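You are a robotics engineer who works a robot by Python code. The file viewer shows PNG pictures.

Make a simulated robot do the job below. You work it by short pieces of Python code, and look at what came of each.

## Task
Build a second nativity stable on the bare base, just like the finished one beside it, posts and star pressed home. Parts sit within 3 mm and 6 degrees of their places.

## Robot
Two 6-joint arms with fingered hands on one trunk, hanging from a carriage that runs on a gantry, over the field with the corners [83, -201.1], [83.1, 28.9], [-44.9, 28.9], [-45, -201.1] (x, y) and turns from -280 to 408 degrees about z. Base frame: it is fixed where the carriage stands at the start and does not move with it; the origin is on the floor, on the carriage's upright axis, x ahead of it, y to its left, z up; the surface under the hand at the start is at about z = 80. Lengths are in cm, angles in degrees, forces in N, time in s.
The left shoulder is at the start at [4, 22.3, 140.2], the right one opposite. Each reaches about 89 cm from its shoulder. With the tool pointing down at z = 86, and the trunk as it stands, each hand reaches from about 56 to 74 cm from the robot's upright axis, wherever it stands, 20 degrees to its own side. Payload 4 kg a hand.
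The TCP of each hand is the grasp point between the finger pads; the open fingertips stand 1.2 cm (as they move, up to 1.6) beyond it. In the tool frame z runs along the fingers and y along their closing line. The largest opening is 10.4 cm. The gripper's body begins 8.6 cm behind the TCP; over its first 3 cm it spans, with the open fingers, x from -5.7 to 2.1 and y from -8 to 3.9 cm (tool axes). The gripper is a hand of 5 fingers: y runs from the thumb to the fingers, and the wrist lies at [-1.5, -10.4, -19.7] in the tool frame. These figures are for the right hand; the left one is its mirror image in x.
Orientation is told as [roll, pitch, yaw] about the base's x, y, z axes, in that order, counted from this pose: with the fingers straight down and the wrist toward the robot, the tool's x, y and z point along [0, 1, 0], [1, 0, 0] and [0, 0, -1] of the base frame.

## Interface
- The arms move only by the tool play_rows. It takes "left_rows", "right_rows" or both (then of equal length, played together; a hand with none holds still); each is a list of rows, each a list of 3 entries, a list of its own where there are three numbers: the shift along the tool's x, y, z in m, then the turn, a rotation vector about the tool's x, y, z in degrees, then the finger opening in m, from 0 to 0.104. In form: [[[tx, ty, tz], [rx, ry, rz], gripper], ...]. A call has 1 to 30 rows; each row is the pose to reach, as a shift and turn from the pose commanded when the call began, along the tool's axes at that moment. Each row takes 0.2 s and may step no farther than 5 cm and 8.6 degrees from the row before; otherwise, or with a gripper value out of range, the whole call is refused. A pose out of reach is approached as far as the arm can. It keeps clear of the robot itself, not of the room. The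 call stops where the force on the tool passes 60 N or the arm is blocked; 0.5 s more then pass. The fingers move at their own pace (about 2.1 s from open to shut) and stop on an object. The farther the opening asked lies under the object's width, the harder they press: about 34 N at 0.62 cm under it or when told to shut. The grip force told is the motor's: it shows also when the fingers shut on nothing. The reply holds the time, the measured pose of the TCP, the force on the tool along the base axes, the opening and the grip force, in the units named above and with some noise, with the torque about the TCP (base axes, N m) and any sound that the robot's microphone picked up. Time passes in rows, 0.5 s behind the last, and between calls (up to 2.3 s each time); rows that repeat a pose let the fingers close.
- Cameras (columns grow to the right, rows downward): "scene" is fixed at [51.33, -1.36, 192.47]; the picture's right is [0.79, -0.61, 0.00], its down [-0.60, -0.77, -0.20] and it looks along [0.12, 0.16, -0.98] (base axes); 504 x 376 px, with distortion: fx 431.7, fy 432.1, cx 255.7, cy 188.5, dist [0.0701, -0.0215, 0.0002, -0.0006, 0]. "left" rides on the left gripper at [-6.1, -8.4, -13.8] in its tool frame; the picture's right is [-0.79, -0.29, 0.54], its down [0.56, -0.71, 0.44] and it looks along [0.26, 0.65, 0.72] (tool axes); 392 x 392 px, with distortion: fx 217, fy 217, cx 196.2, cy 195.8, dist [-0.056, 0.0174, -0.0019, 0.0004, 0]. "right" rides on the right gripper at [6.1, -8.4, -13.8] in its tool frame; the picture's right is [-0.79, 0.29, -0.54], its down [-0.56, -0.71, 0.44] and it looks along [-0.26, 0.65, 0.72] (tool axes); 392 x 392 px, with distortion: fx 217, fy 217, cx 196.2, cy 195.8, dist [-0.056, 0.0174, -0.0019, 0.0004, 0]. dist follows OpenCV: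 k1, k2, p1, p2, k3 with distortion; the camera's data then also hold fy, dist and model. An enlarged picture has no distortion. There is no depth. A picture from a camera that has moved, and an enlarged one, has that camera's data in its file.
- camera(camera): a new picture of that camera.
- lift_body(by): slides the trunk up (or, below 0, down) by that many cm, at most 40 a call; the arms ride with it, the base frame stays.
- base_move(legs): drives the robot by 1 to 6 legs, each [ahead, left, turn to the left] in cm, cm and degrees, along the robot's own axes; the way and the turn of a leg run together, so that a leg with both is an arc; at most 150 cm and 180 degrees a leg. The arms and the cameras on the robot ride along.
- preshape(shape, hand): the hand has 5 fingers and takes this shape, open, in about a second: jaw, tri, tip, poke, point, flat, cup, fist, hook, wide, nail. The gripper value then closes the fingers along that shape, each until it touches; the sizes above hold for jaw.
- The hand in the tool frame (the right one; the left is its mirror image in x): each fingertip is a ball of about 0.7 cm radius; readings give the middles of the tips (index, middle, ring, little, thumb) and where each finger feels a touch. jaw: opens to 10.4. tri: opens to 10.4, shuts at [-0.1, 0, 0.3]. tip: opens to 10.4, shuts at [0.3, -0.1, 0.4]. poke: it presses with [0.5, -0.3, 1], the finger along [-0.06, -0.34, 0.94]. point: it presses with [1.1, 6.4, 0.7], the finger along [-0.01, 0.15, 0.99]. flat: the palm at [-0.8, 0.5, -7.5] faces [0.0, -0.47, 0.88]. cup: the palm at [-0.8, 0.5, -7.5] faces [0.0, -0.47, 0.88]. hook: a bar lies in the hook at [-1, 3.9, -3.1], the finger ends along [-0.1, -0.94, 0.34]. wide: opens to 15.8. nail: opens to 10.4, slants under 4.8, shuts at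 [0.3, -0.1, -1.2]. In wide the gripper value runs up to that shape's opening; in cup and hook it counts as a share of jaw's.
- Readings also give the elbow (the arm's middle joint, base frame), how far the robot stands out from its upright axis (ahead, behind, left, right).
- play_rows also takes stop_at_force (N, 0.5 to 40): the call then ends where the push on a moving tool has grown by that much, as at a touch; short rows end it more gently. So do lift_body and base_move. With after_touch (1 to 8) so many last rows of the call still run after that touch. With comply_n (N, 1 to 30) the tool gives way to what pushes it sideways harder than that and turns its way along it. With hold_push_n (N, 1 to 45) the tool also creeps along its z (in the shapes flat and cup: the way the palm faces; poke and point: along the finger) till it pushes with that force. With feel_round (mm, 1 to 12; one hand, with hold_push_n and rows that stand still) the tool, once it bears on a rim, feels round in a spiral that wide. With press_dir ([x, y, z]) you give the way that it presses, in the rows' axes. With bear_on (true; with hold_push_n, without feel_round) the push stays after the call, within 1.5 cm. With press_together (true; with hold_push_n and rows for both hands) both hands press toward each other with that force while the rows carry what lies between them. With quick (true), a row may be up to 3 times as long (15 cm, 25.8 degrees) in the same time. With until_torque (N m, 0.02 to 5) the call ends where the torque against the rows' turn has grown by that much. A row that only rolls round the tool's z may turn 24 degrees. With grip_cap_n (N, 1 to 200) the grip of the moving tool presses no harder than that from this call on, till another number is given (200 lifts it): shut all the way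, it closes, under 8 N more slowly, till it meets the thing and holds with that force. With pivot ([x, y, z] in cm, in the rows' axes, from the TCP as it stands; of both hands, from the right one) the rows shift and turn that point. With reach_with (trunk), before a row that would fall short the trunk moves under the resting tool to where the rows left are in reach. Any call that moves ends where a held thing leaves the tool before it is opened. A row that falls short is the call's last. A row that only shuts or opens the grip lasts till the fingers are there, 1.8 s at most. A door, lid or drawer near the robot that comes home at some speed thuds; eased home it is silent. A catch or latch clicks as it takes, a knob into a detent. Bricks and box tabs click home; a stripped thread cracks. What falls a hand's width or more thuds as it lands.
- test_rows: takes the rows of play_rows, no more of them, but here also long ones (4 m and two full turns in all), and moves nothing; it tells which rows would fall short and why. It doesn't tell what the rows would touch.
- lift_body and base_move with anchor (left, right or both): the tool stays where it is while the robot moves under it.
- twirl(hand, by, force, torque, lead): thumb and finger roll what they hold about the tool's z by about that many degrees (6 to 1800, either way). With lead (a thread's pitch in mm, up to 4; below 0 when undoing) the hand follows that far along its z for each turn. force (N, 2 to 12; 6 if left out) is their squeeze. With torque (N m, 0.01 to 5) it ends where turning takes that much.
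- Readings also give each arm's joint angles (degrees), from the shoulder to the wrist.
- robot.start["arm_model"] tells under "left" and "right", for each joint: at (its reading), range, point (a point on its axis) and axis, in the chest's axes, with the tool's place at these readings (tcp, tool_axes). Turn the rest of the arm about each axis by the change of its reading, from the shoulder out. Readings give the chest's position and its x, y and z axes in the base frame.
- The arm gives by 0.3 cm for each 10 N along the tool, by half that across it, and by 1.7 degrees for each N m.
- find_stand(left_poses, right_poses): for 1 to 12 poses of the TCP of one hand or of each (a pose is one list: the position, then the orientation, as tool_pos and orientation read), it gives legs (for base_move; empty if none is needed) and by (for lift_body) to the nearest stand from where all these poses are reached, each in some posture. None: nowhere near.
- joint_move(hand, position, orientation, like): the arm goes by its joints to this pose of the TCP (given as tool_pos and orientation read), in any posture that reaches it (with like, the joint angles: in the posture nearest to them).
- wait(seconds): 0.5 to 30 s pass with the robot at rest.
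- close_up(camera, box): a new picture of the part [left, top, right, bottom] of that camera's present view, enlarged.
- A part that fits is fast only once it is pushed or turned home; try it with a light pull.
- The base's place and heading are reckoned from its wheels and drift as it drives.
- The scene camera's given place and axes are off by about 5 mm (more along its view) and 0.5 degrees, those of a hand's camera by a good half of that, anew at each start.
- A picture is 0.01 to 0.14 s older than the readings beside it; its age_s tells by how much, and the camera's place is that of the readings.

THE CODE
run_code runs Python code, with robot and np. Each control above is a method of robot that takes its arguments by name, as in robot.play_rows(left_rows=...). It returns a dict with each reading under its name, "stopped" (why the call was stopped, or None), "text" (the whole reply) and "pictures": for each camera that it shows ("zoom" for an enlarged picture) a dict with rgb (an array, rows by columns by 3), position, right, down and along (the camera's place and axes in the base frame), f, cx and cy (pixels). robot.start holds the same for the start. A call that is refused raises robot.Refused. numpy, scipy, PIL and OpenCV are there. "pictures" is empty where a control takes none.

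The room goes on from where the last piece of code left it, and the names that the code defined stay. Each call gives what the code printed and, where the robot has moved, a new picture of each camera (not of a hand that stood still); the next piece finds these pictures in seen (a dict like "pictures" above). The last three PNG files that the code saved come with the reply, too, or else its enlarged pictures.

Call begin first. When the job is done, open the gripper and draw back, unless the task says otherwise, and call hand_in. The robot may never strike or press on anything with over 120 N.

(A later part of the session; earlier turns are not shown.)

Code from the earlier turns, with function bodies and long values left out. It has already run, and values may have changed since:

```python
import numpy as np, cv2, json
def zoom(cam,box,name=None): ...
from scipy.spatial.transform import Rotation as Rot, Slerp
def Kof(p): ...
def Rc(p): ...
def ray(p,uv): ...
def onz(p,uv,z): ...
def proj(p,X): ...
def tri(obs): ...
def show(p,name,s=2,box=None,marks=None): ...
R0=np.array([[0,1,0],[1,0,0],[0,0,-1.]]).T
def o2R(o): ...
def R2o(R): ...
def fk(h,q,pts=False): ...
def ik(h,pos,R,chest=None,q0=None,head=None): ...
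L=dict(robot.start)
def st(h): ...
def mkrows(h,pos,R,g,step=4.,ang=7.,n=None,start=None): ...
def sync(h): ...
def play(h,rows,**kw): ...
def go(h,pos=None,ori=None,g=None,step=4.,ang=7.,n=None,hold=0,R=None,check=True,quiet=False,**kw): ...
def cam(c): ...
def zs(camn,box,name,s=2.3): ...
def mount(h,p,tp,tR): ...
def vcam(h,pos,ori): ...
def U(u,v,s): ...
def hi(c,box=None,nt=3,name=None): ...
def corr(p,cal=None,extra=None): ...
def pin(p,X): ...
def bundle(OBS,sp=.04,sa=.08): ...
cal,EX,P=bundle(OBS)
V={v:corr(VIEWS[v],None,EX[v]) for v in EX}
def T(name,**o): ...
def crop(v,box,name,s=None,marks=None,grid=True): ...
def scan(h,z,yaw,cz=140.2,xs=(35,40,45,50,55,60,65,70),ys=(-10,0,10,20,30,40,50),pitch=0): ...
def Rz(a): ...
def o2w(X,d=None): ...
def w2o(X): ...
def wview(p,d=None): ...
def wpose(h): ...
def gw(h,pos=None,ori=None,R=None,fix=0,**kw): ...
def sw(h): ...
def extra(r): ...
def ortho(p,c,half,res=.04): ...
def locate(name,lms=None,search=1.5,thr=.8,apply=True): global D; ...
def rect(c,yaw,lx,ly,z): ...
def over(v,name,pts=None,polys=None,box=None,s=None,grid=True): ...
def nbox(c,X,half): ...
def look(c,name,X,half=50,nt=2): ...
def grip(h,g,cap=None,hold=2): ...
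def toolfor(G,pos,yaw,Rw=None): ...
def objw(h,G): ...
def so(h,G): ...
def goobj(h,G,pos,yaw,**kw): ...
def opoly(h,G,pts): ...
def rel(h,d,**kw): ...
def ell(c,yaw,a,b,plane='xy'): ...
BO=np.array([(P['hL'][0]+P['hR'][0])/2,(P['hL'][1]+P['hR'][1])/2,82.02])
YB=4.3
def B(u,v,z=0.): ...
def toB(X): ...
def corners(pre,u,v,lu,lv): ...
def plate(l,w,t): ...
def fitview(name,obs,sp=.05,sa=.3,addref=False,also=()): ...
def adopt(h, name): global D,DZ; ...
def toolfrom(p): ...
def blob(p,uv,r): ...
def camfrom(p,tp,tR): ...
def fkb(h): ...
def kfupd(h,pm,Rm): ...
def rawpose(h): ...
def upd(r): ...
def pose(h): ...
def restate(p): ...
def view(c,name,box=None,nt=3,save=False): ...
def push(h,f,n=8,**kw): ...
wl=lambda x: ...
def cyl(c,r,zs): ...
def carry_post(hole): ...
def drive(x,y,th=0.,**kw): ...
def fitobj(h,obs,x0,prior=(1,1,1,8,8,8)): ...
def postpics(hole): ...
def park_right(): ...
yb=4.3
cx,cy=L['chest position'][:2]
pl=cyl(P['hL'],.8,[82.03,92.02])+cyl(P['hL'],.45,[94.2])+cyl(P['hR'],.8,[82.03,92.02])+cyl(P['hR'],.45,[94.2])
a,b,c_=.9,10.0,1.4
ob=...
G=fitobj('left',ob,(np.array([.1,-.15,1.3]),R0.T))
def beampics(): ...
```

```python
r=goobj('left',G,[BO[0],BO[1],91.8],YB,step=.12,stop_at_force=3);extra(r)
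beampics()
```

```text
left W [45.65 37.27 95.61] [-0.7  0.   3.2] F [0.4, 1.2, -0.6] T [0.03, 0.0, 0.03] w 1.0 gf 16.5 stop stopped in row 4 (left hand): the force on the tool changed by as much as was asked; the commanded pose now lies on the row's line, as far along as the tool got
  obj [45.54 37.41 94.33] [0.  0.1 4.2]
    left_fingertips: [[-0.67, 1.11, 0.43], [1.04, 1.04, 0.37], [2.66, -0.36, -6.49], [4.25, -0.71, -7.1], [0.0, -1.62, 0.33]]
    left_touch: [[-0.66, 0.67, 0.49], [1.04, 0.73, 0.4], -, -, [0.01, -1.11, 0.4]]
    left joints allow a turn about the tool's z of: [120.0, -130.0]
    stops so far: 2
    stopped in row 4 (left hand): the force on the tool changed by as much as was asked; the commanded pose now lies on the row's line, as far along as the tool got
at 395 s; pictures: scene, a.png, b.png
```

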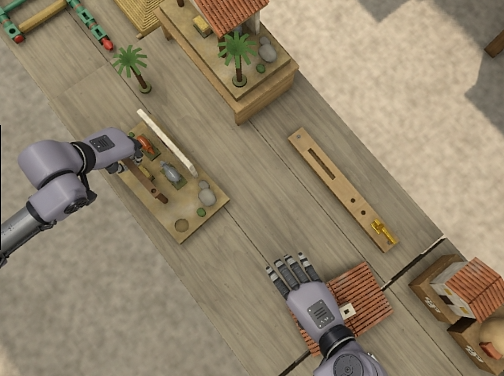

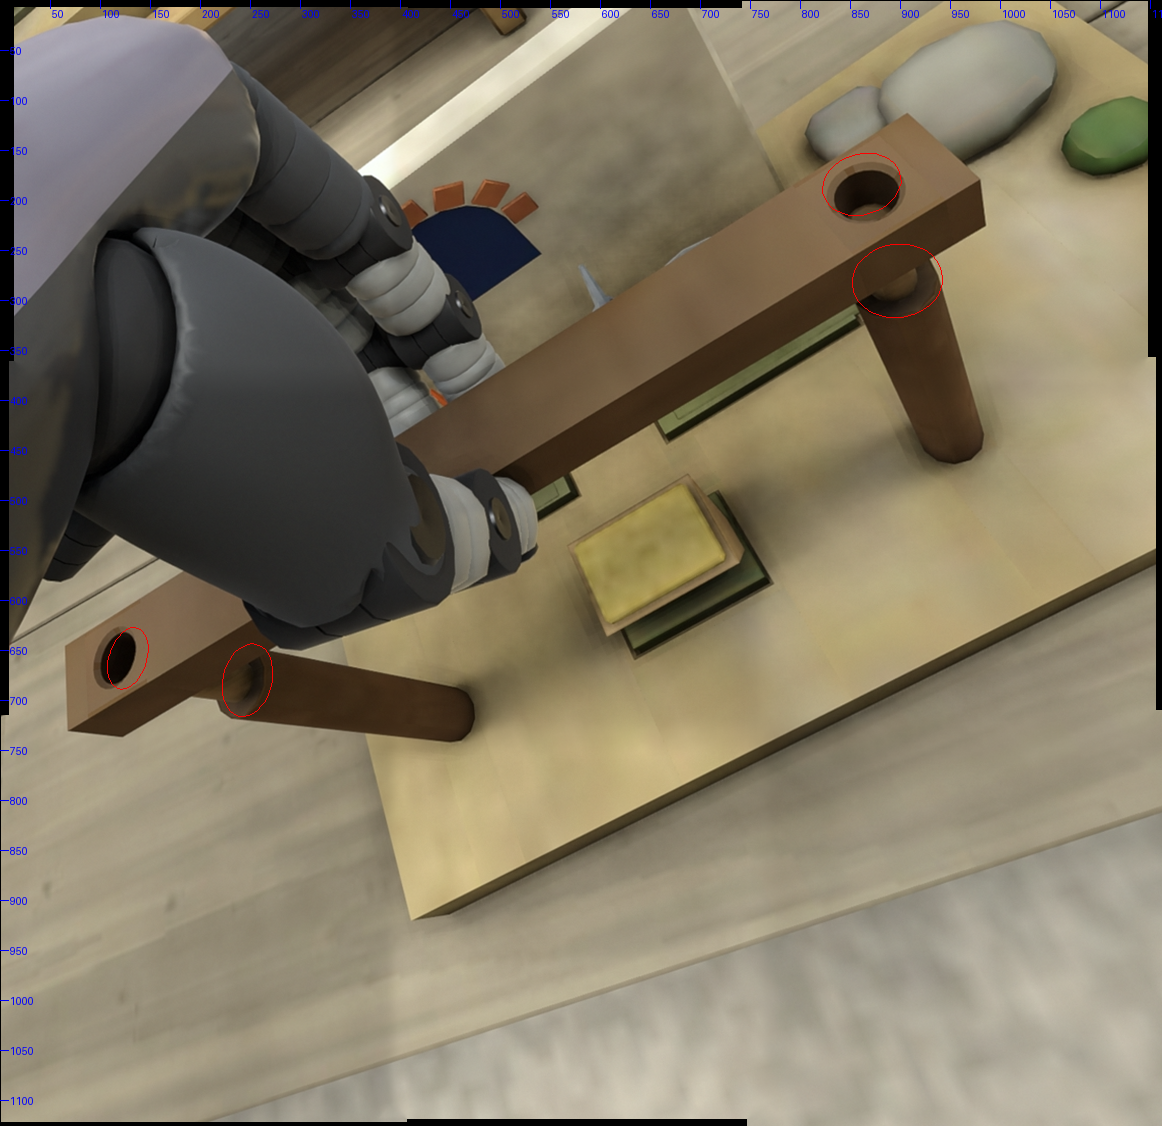

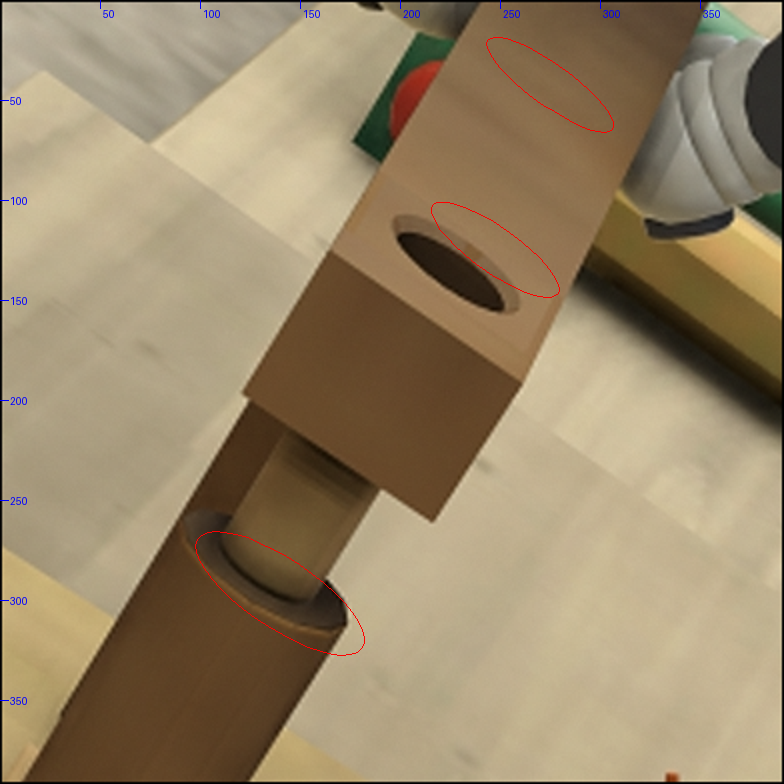

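```python
look('left','t7',[44.86,45.99,93.8],33,2)
over('t7','a.png')
gw('right',[62,L['chest position'][1]-14,101],[0,-22,92],hold=1)
look('right','t8',[45.2,41,93.5],22,2);over('t8','b.png')
look('scene','t9',[45,44,94],14,1);over('t9','c.png',s=2)
```

```text
NOT MOVED: right hand would fall short: row 2, 3 (row 2: the arm is stretched; short by 0.9 cm and 1.0 degrees; the last pose is in reach with the trunk moved by -5.0 cm; with reach_with the robot looks for a place from which the rows are in reach)
right fingertips at the last pose, as now bent (base frame): [[60.8, -0.6, 102.9], [62.9, -0.4, 102.8], [65.0, -0.5, 103.2], [67.5, -1.5, 104.7], [62.3, -11.5, 98.6]]
at 395 s; pictures: scene, a.png, b.png, c.png
```

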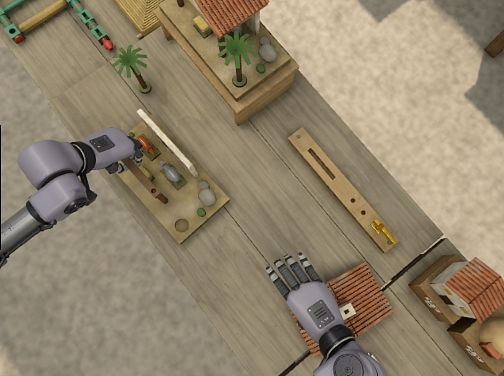

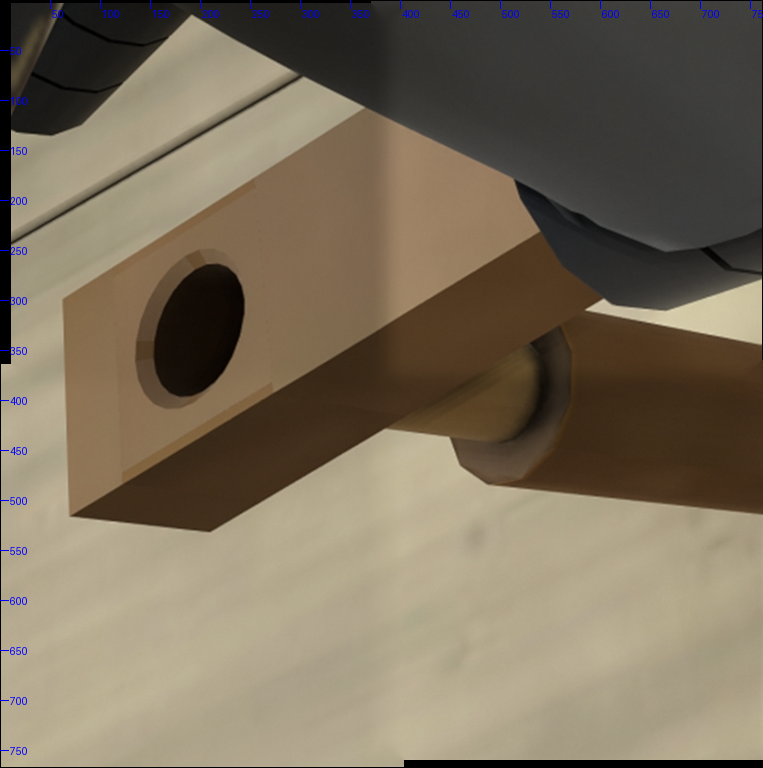

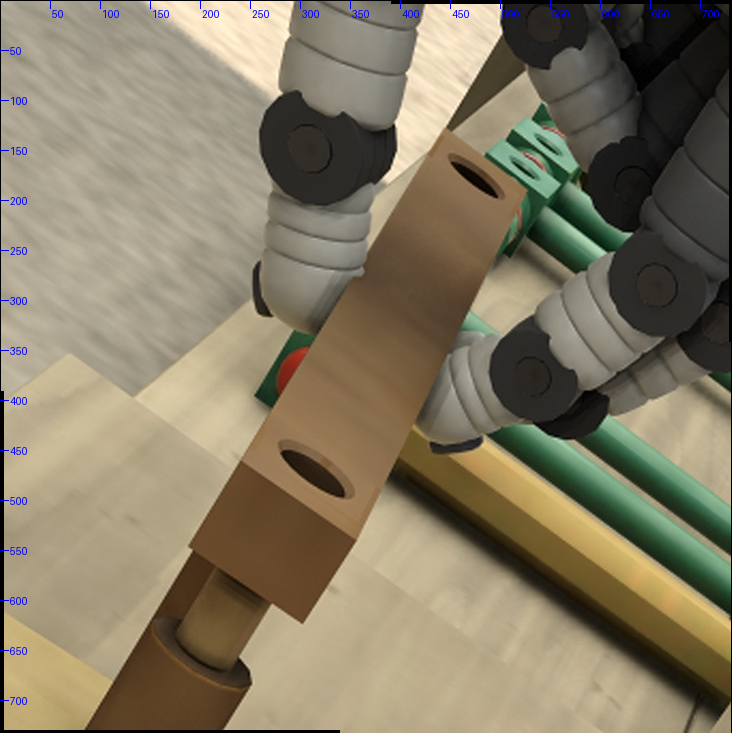

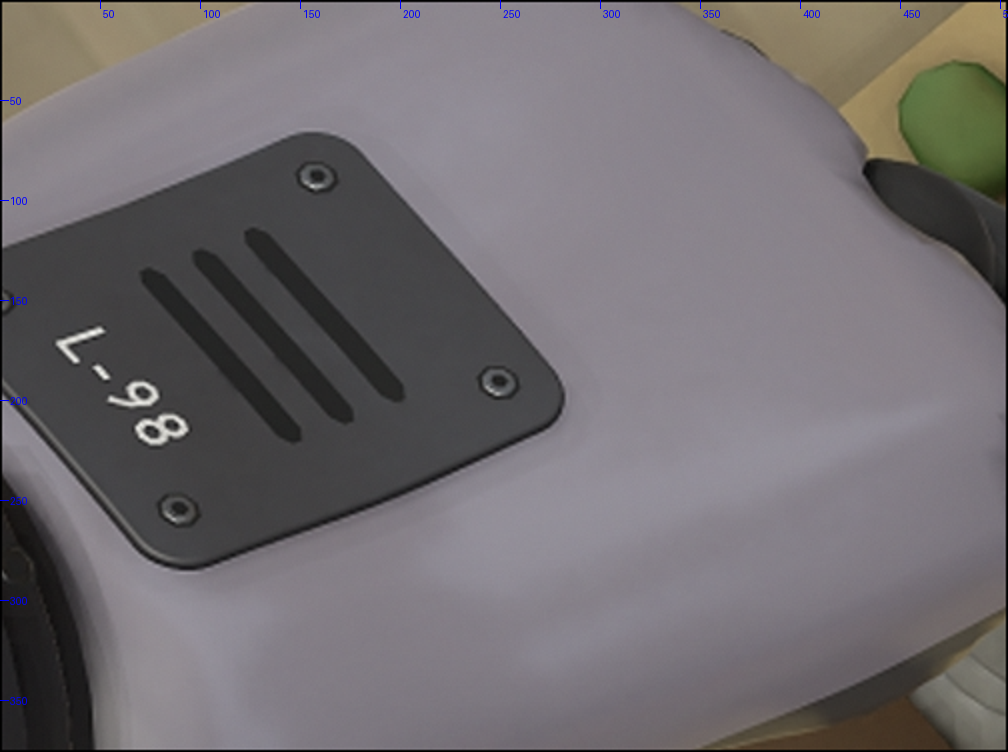

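```python
fitview('t8',dict(qR=(201,653)))
fitview('t5',dict(hR=(951,437),hL=(453,714),bFL=(411,920),MFR=(774,584),MFL=(635,659),DFL=(666,443),OFR=(581,496)),sp=.1,sa=.15,also=['t8'])
for k in('position','right','down','along','tw'): V['t7'][k]=V['t5'][k]
adopt('left','t5')
ob=[('t5',[0,-8.59,c_],(867,192)),('t5',[a,-b,c_],(907,113)),('t5',[-a,-b,c_],(980,180)),('t5',[-a,-b,0],(986,226)),
('t7',[0,8.59,c_],(191,328)),('t7',[a,b,c_],(63,299)),('t7',[-a,b,c_],(70,516)),('t7',[-a,b,0],(210,532)),
('t8',[0,-8.59,c_],(316,468)),('t8',[0,8.59,c_],(476,175)),('t8',[-a,-b,c_],(240,460)),('t8',[a,-b,c_],(357,541)),('t8',[-a,-b,0],(188,546)),('t8',[a,-b,0],(303,624)),('t8',[-a,b,c_],(447,127))]
G=fitobj('left',ob,G)
print('hole bottoms',opoly('left',G,[[0,8.59,0],[0,-8.59,0]]))
ob=[('t7',.78,uv) for uv in[(585,310),(762,345),(489,485),(762,514)]]+[('t7',.45,uv) for uv in[(388,429),(490,441)]]+[('t7',[0,0,10],(511,396))]
t,R=fitobj(None,ob,(P['hL'].copy(),np.eye(3)),prior=(.02,.02,.02,2,2,.01));print('pin top',t+R@[0,0,12.27])
```

```text
fitview t8 [ 0.01 -0.   -0.   -0.18  0.15 -0.01] rms 0.1
fitview t5 [ 0.02 -0.05 -0.11  0.01  0.1  -0.05] rms 1.0
adopt [ 0.01 -0.08 -0.13]
fit res(cm) [-0.05  0.02  0.    0.01 -0.   -0.01 -0.01 -0.05  0.01 -0.02  0.01 -0.02
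  0.   -0.01 -0.08 -0.02 -0.03  0.03 -0.07  0.   -0.02  0.02 -0.04  0.01
  0.01 -0.07  0.01 -0.07 -0.14 -0.04] sd [0.01 0.01 0.01 0.08 0.62 0.06]
in tool [ 0.21 -0.14  1.24] world [45.53 37.38 94.36] [2.03 0.65 4.18]
hole bottoms [[44.9  45.94 94.67]
 [46.15 28.82 94.06]]
fit res(cm) [ 0.02  0.01  0.01  0.01 -0.01 -0.02  0.01 -0.05] sd [0.02 0.02 0.02 0.24 0.18 0.01]
world [44.86 45.99 82.02] [-0.   -0.15  0.  ]
pin top [44.83 45.99 94.29]
at 395 s; pictures: none, as the robot has not moved
```

```python
hLt=np.array([44.80,46.00]);hRt=np.array([46.15,28.85]);cc=(hLt+hRt)/2;yy=np.degrees(np.arctan2(*(hLt-hRt)[[1,0]]))-90;print(cc,yy)
Rw=Rz(yy)@Rot.from_euler('x',1.2,degrees=True).as_matrix()
tp,tR=toolfor(G,[cc[0],cc[1],94.24],0,Rw);gw('left',tp,R=tR,n=3,hold=1);so('left',G);print(opoly('left',G,[[0,8.59,0],[0,-8.59,0]]))
r=goobj('left',G,[cc[0],cc[1],93.9],yy,n=6,hold=1,stop_at_force=3);print(opoly('left',G,[[0,8.59,0],[0,-8.59,0]]))
beampics()
```

```text
[45.47 37.42] 4.500882294406807
left W [45.63 37.22 95.55] [-1.6 -0.7  3.6] F [0.2, 2.1, -0.3] T [0.04, 0.03, 0.03] w 1.0 gf 16.2 stop None
  obj [45.49 37.39 94.3 ] [ 1.1 -0.1  4.5]
[[44.81 45.95 94.47]
 [46.17 28.83 94.13]]
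left W [45.57 37.23 95.16] [-2.6 -0.4  3.6] F [0.6, 0.5, -0.3] T [0.01, -0.01, 0.03] w 1.0 gf 15.8 stop None
  obj [45.43 37.38 93.91] [0.1 0.3 4.6]
[[44.74 45.94 93.92]
 [46.12 28.81 93.9 ]]
at 398 s; pictures: scene, left, a.png, b.png
```

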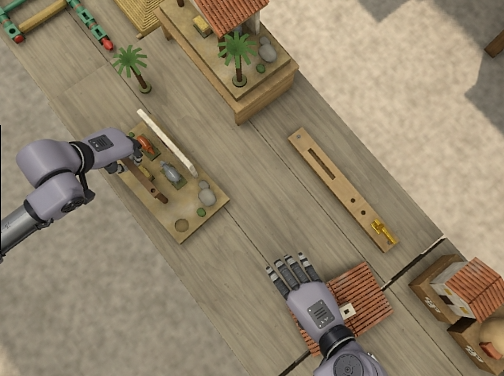

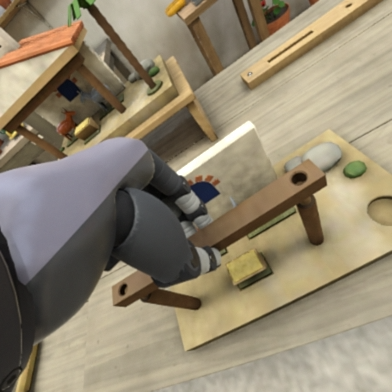

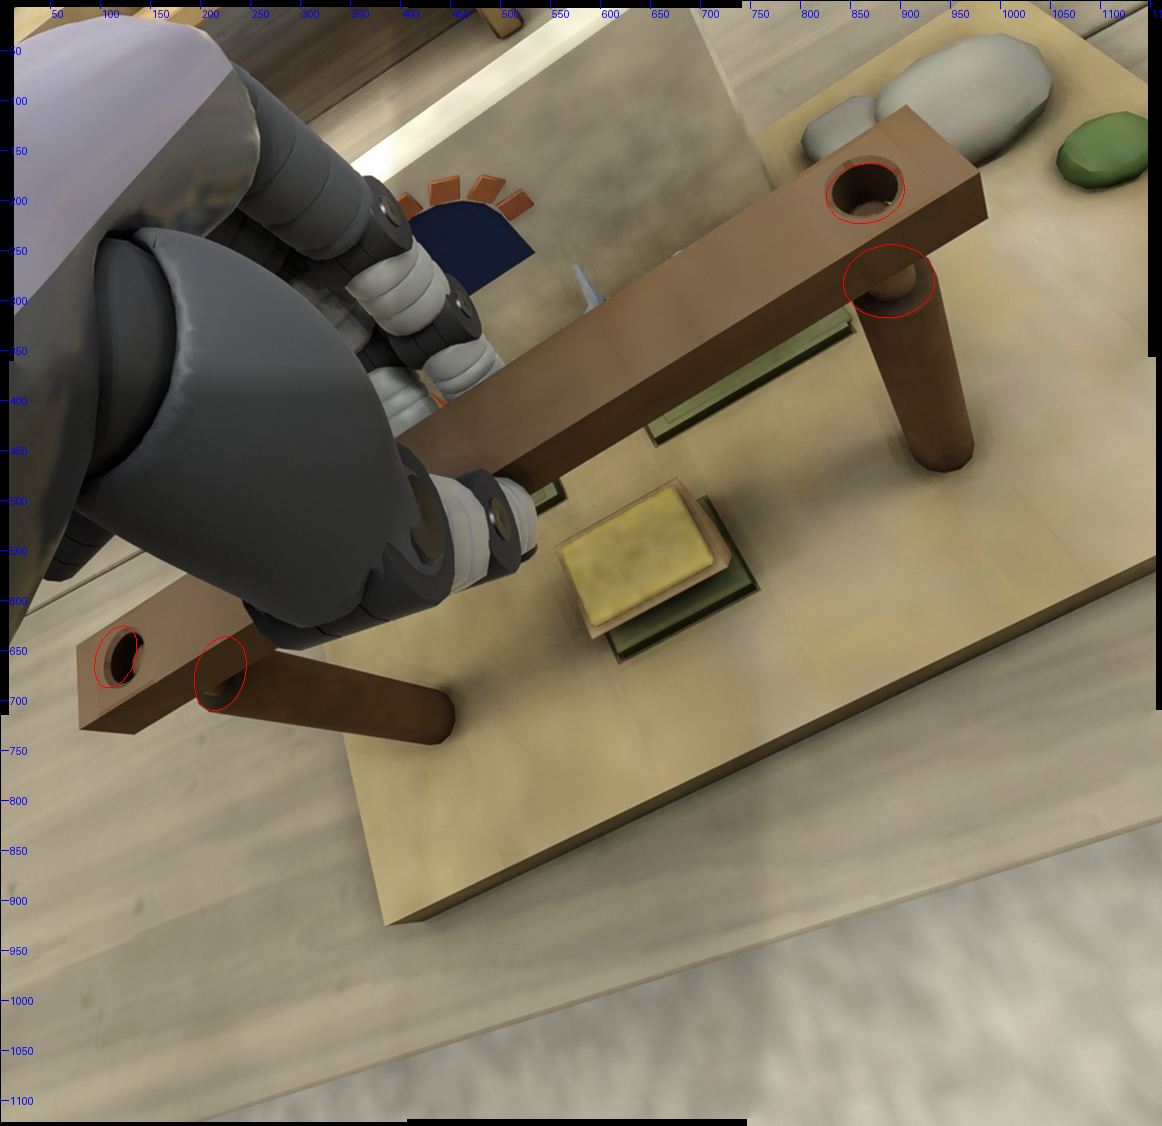

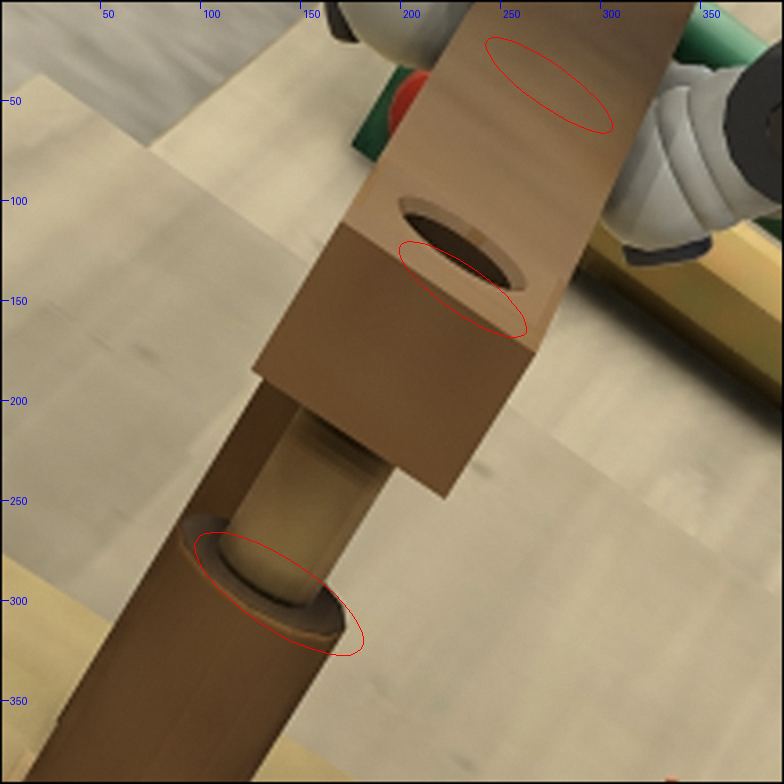

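```python
look('left','t7',[46.15,28.86,94],33,2);over('t7','a.png')
look('right','t8',[45.2,41,93.5],22,2);over('t8','b.png')
r=upd(robot.wait(seconds=1));print(L['left_mean force'],L['left_torque'])
```

```text
[0.29, 0.98, -0.15] [0.0, 0.0, 0.01]
at 399 s; pictures: scene, a.png, b.png
```

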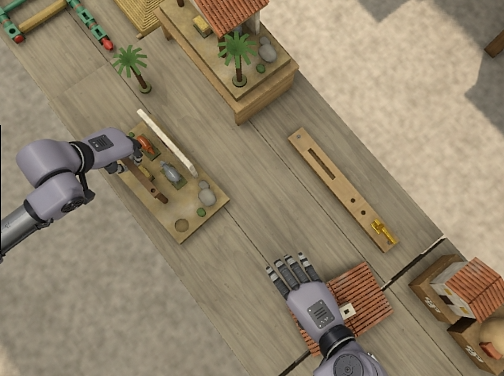

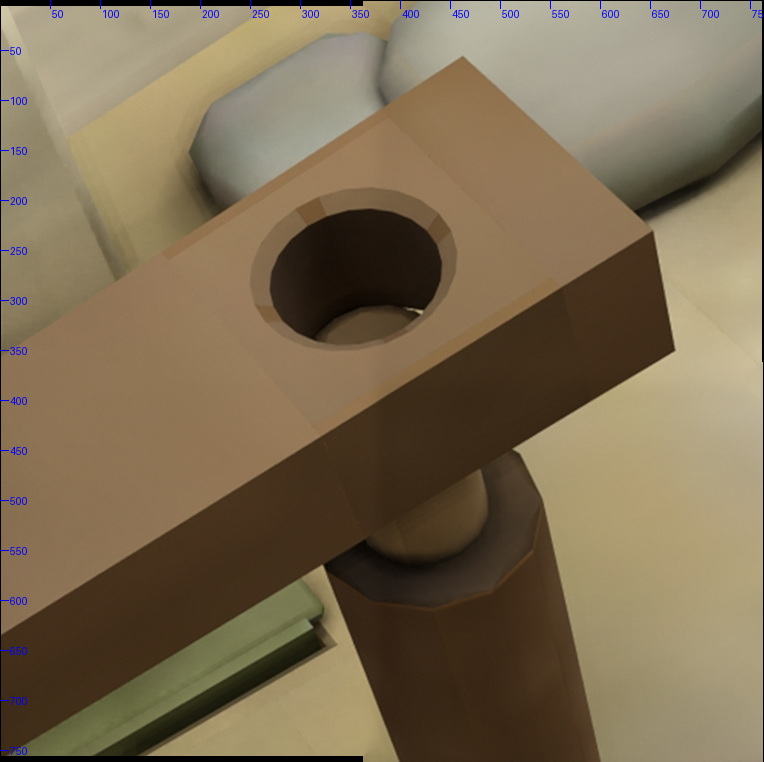

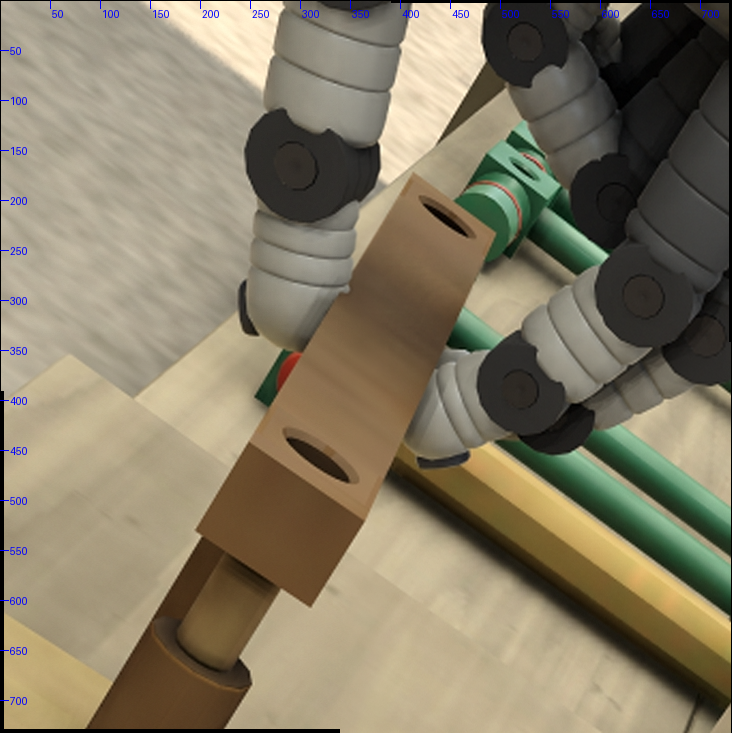

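```python
p,R=wpose('left')
R2=Rot.from_euler('x',1.7,degrees=True).as_matrix()@R
gw('left',p+np.array([0,.05,-.25]),R=R2,n=5,hold=1,stop_at_force=3)
r=upd(robot.wait(seconds=.6));print(L['left_mean force'],L['left_torque'])
beampics()
```

```text
left W [45.61 37.25 94.81] [-1.1 -0.6  3.5] F [0.5, 0.4, -0.2] T [0.0, 0.0, -0.01] w 0.99 gf 16.5 stop None
[0.0, -0.09, -0.29] [0.0, 0.03, 0.01]
at 401 s; pictures: scene, left, a.png, b.png
```

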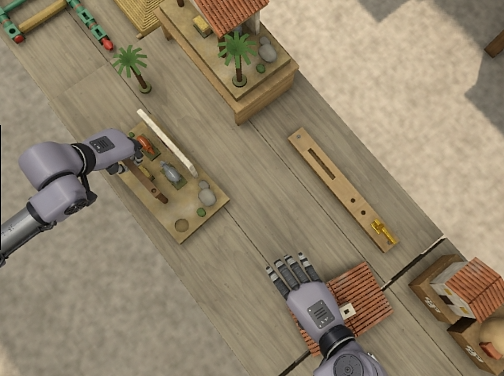

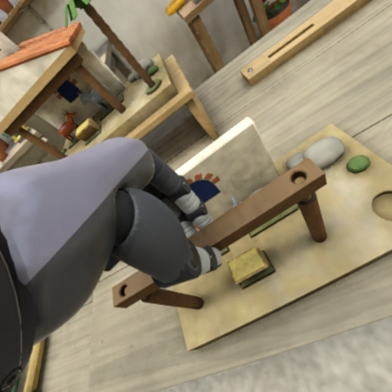

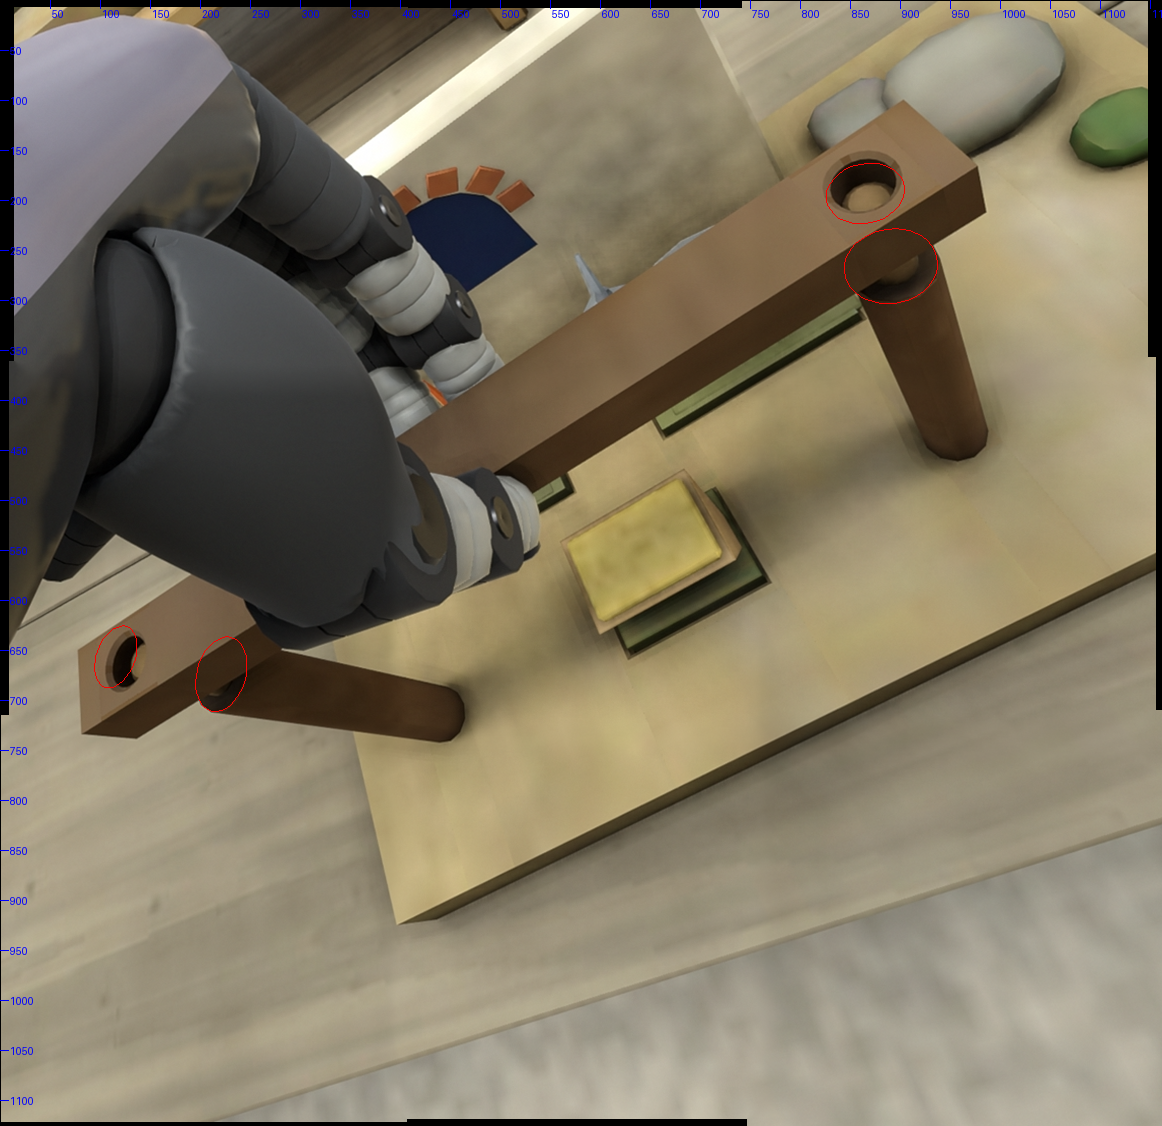

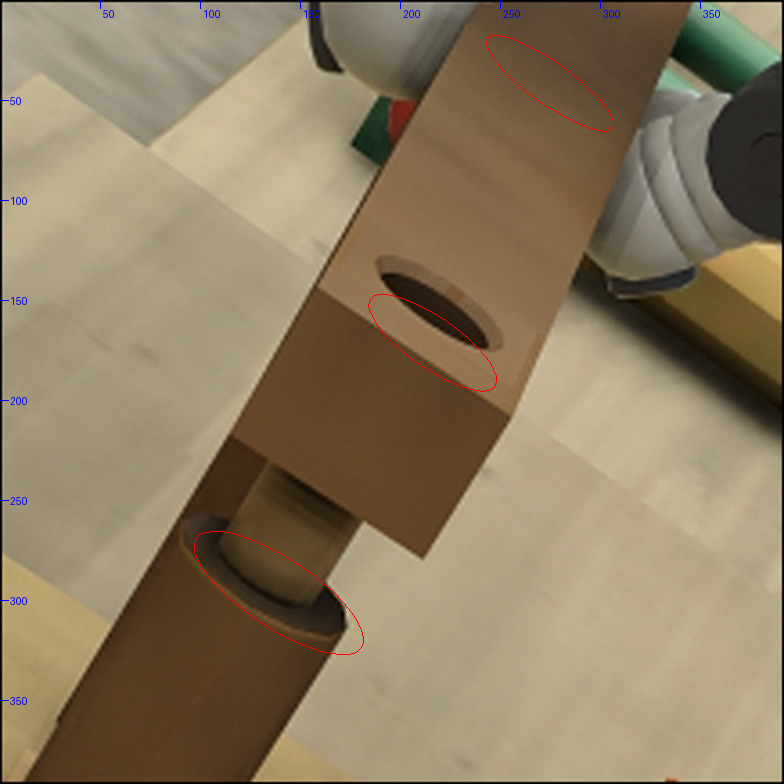

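```python
r=rel('left',[0,0,-1.9],step=.12,stop_at_force=4);so('left',G);extra(r)
push('left',6,8,comply_n=2);so('left',G)
beampics()
```

```text
left W [45.64 37.3  93.4 ] [-1.  -0.6  3.5] F [-1.3, 0.1, -0.3] T [0.03, 0.02, 0.02] w 1.0 gf 16.1 stop stopped in row 15 (left hand): the force on the tool changed by as much as was asked; the commanded pose now lies on the row's line, as far along as the tool got
  obj [45.51 37.48 92.15] [1.7 0.  4.5]
    left_fingertips: [[-0.67, 1.11, 0.43], [1.01, 1.13, 0.35], [2.66, -0.36, -6.49], [4.25, -0.71, -7.1], [-0.01, -1.67, 0.3]]
    left_touch: [[-0.58, 0.73, 0.38], [0.99, 0.73, 0.43], -, -, [0.0, -1.14, 0.29]]
    left joints allow a turn about the tool's z of: [130.0, -140.0]
    stops so far: 2
    stopped in row 15 (left hand): the force on the tool changed by as much as was asked; the commanded pose now lies on the row's line, as far along as the tool got
left W [45.69 37.27 93.32] [-1.  -0.7  3.5] F [-2.4, -0.8, 8.4] T [0.02, 0.11, 0.02] w 1.0 gf 15.8 stop None
    left_mean force: [-1.47, -0.2, 5.02]
    left_fingertips: [[-0.67, 1.11, 0.43], [0.99, 1.18, 0.4], [2.66, -0.36, -6.49], [4.25, -0.71, -7.1], [-0.01, -1.67, 0.3]]
    left_touch: [[-0.61, 0.64, 0.41], [1.03, 0.67, 0.45], -, -, [-0.01, -1.07, 0.31]]
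    right_mean force: [-0.02, 0.02, 0.22]
    left joints allow a turn about the tool's z of: [130.0, -140.0]
    stops so far: 2
  obj [45.56 37.46 92.08] [ 1.7 -0.1  4.5]
at 406 s; pictures: scene, left, a.png, b.png
```

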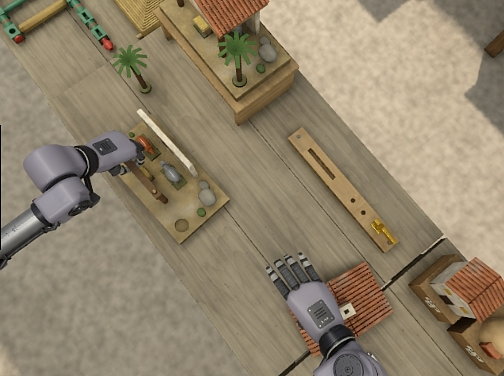

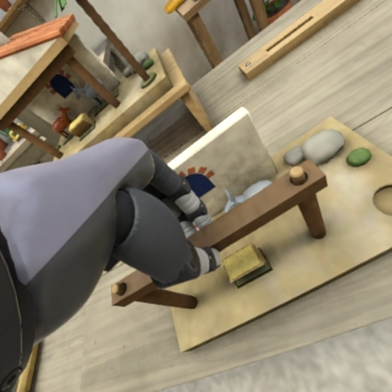

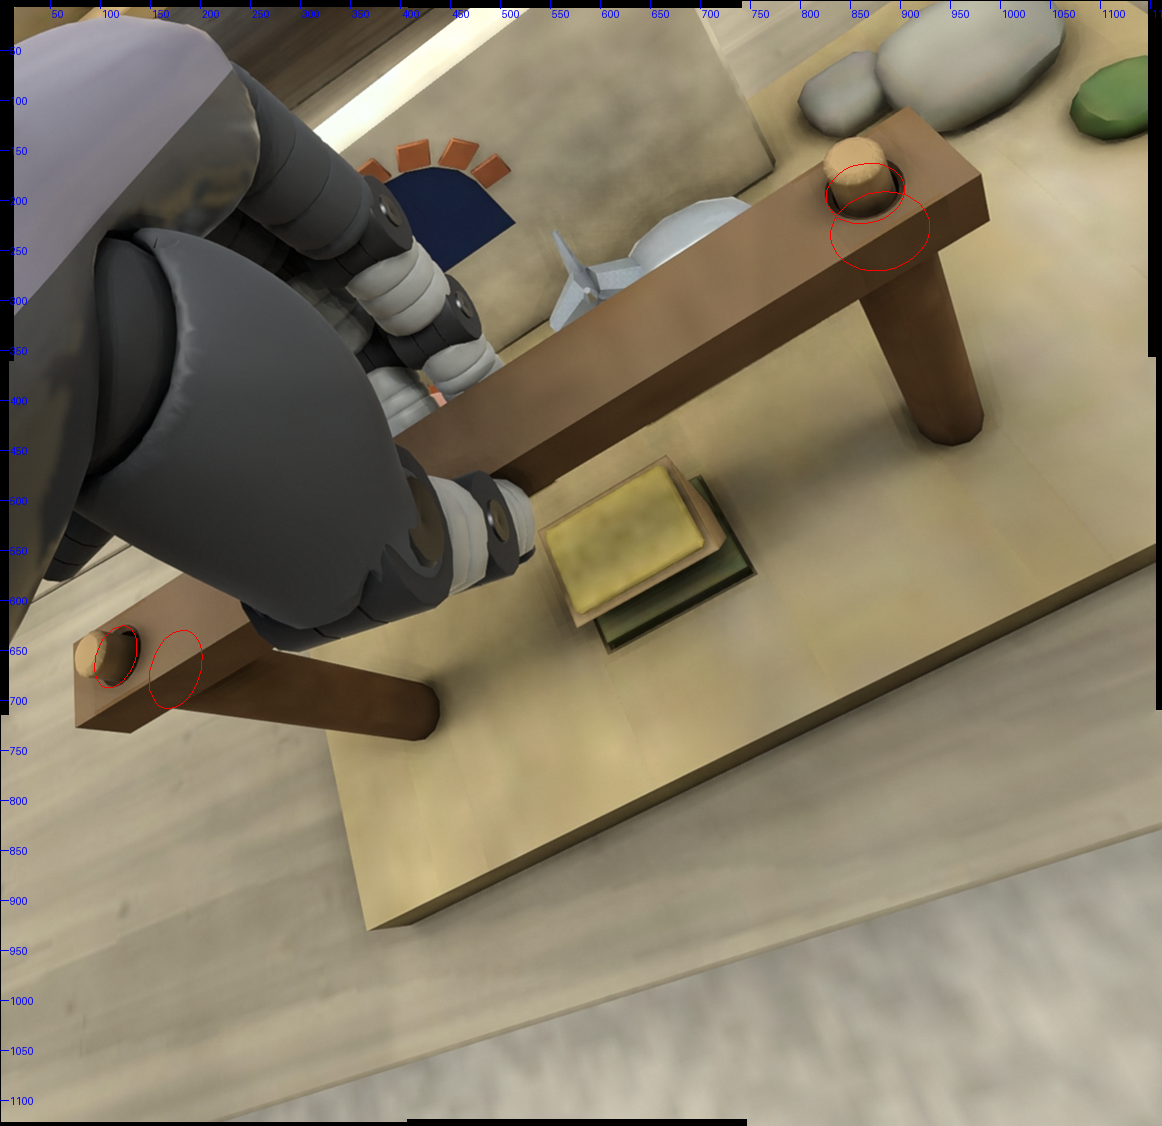

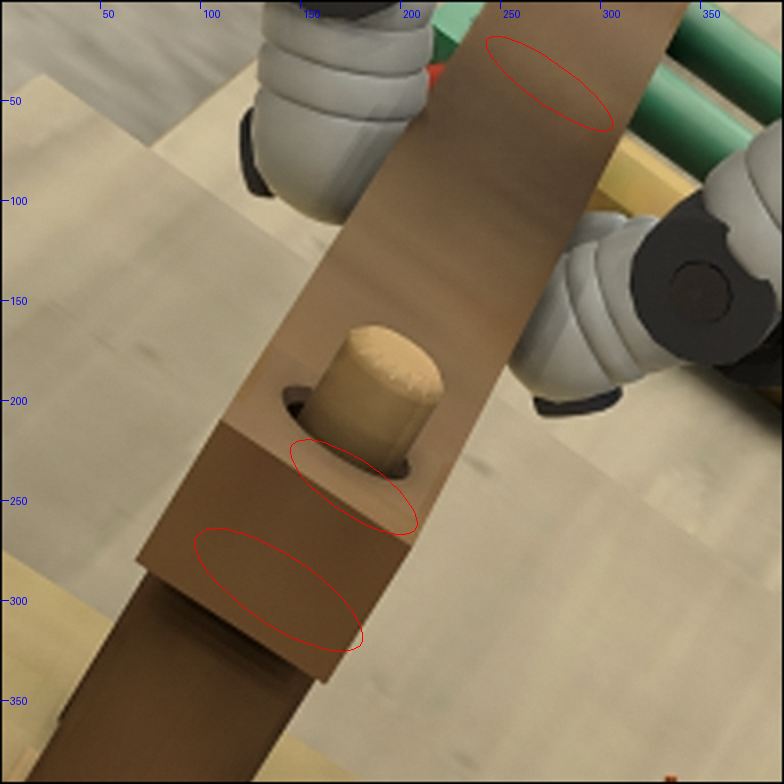

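```python
rel('left',[0,0,.15],n=1,hold=1)
grip('left',.034,hold=1)
rel('left',[0,0,3],step=.6,stop_at_force=4);gw('left',[46,41,104],[0,0,0],hold=1)
view('left','t5',[100,60,392,392],3);over('t5','b.png',polys=[rect(BO,YB,1.8,20,93.42)])
park_right()
gw('left',[45,44,106],[0,0,60],g=.046)
drive(22,-20);drive(22,-55)
tc=np.mean([P[k] for k in('tA','tB','tC','tD')],0); print(tc,[P[k] for k in('tA','tB','tC','tD','rA','rB','rC','rD')])
gw('left',[tc[0],tc[1],95],[0,0,79.5],fix=1)
view('left','t7',[100,120,392,392],3)
over('t7','a.png',polys=[[P[k] for k in('tA','tB','tD','tC')],[P[k] for k in('rA','rB','rD','rC')]])
```

```text
left W [45.7  37.23 93.43] [-1.1 -0.9  3.5] F [0.2, 0.7, 2.5] T [0.03, 0.03, 0.02] w 1.0 gf 16.1 stop None
left W [45.6  37.22 93.17] [-1.1 -0.6  3.5] F [-0.4, 1.5, 0.6] T [-0.04, -0.01, -0.01] w 3.29 gf 0.1 stop None
    left_mean force: [0.25, -0.04, 0.97]
    left_fingertips: [[-0.84, 2.42, 0.43], [1.05, 2.36, 0.42], [2.58, -0.64, -5.68], [4.21, -1.03, -6.18], [0.06, -2.47, 0.29]]
    right_mean force: [0.11, 0.17, 0.09]
    left joints allow a turn about the tool's z of: [130.0, -140.0]
    stops so far: 2
left W [45.7  37.18 96.33] [-1.  -0.7  3.5] F [-0.5, 0.5, 0.9] T [0.0, -0.01, -0.02] w 3.29 gf 0.0 stop None
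left W [ 45.89  41.07 103.97] [-0.1  0.   0.2] F [0.4, 0.0, 0.1] T [0.01, 0.0, -0.01] w 3.29 gf 0.1 stop None
right W [ 47.15 -17.16 112.03] [ 0.3 -0.1  7.9] F [1.0, 0.2, 0.3] T [0.02, 0.01, 0.02] w 10.38 gf 0.0 stop None
[54.0, 9.4, 39.9, 31.4]
left W [ 45.01  43.9  105.91] [-0.2  0.  60.1] F [0.2, 0.1, -0.8] T [0.0, 0.0, 0.01] w 4.29 gf 0.1 stop None
drive [21.41, -19.97, -0.8] [21.7, -19.55, 147.15] [0.9999, -0.0107, 0.0] None
drive [22.15, -54.24, -0.3] [22.03, -54.6, 147.14] [1.0, -0.005, 0.0] None
[ 63.96 -19.53  89.08] [array([ 62.58, -17.93,  89.05]), array([ 62.1 , -20.5 ,  88.85]), array([ 65.82, -18.6 ,  89.13]), array([ 65.32, -21.08,  89.28]), array([ 54.22, -10.54,  81.56]), array([ 51.72, -23.75,  81.65]), array([ 76.35, -14.81,  81.39]), array([ 73.78, -27.89,  81.65])]
left W [ 64.02 -19.55  94.94] [ 0.3  0.1 79.6] F [0.1, 0.9, 0.0] T [-0.02, 0.01, 0.0] w 4.29 gf 0.0 stop None
at 423 s; pictures: scene, right, left, b.png, a.png
```

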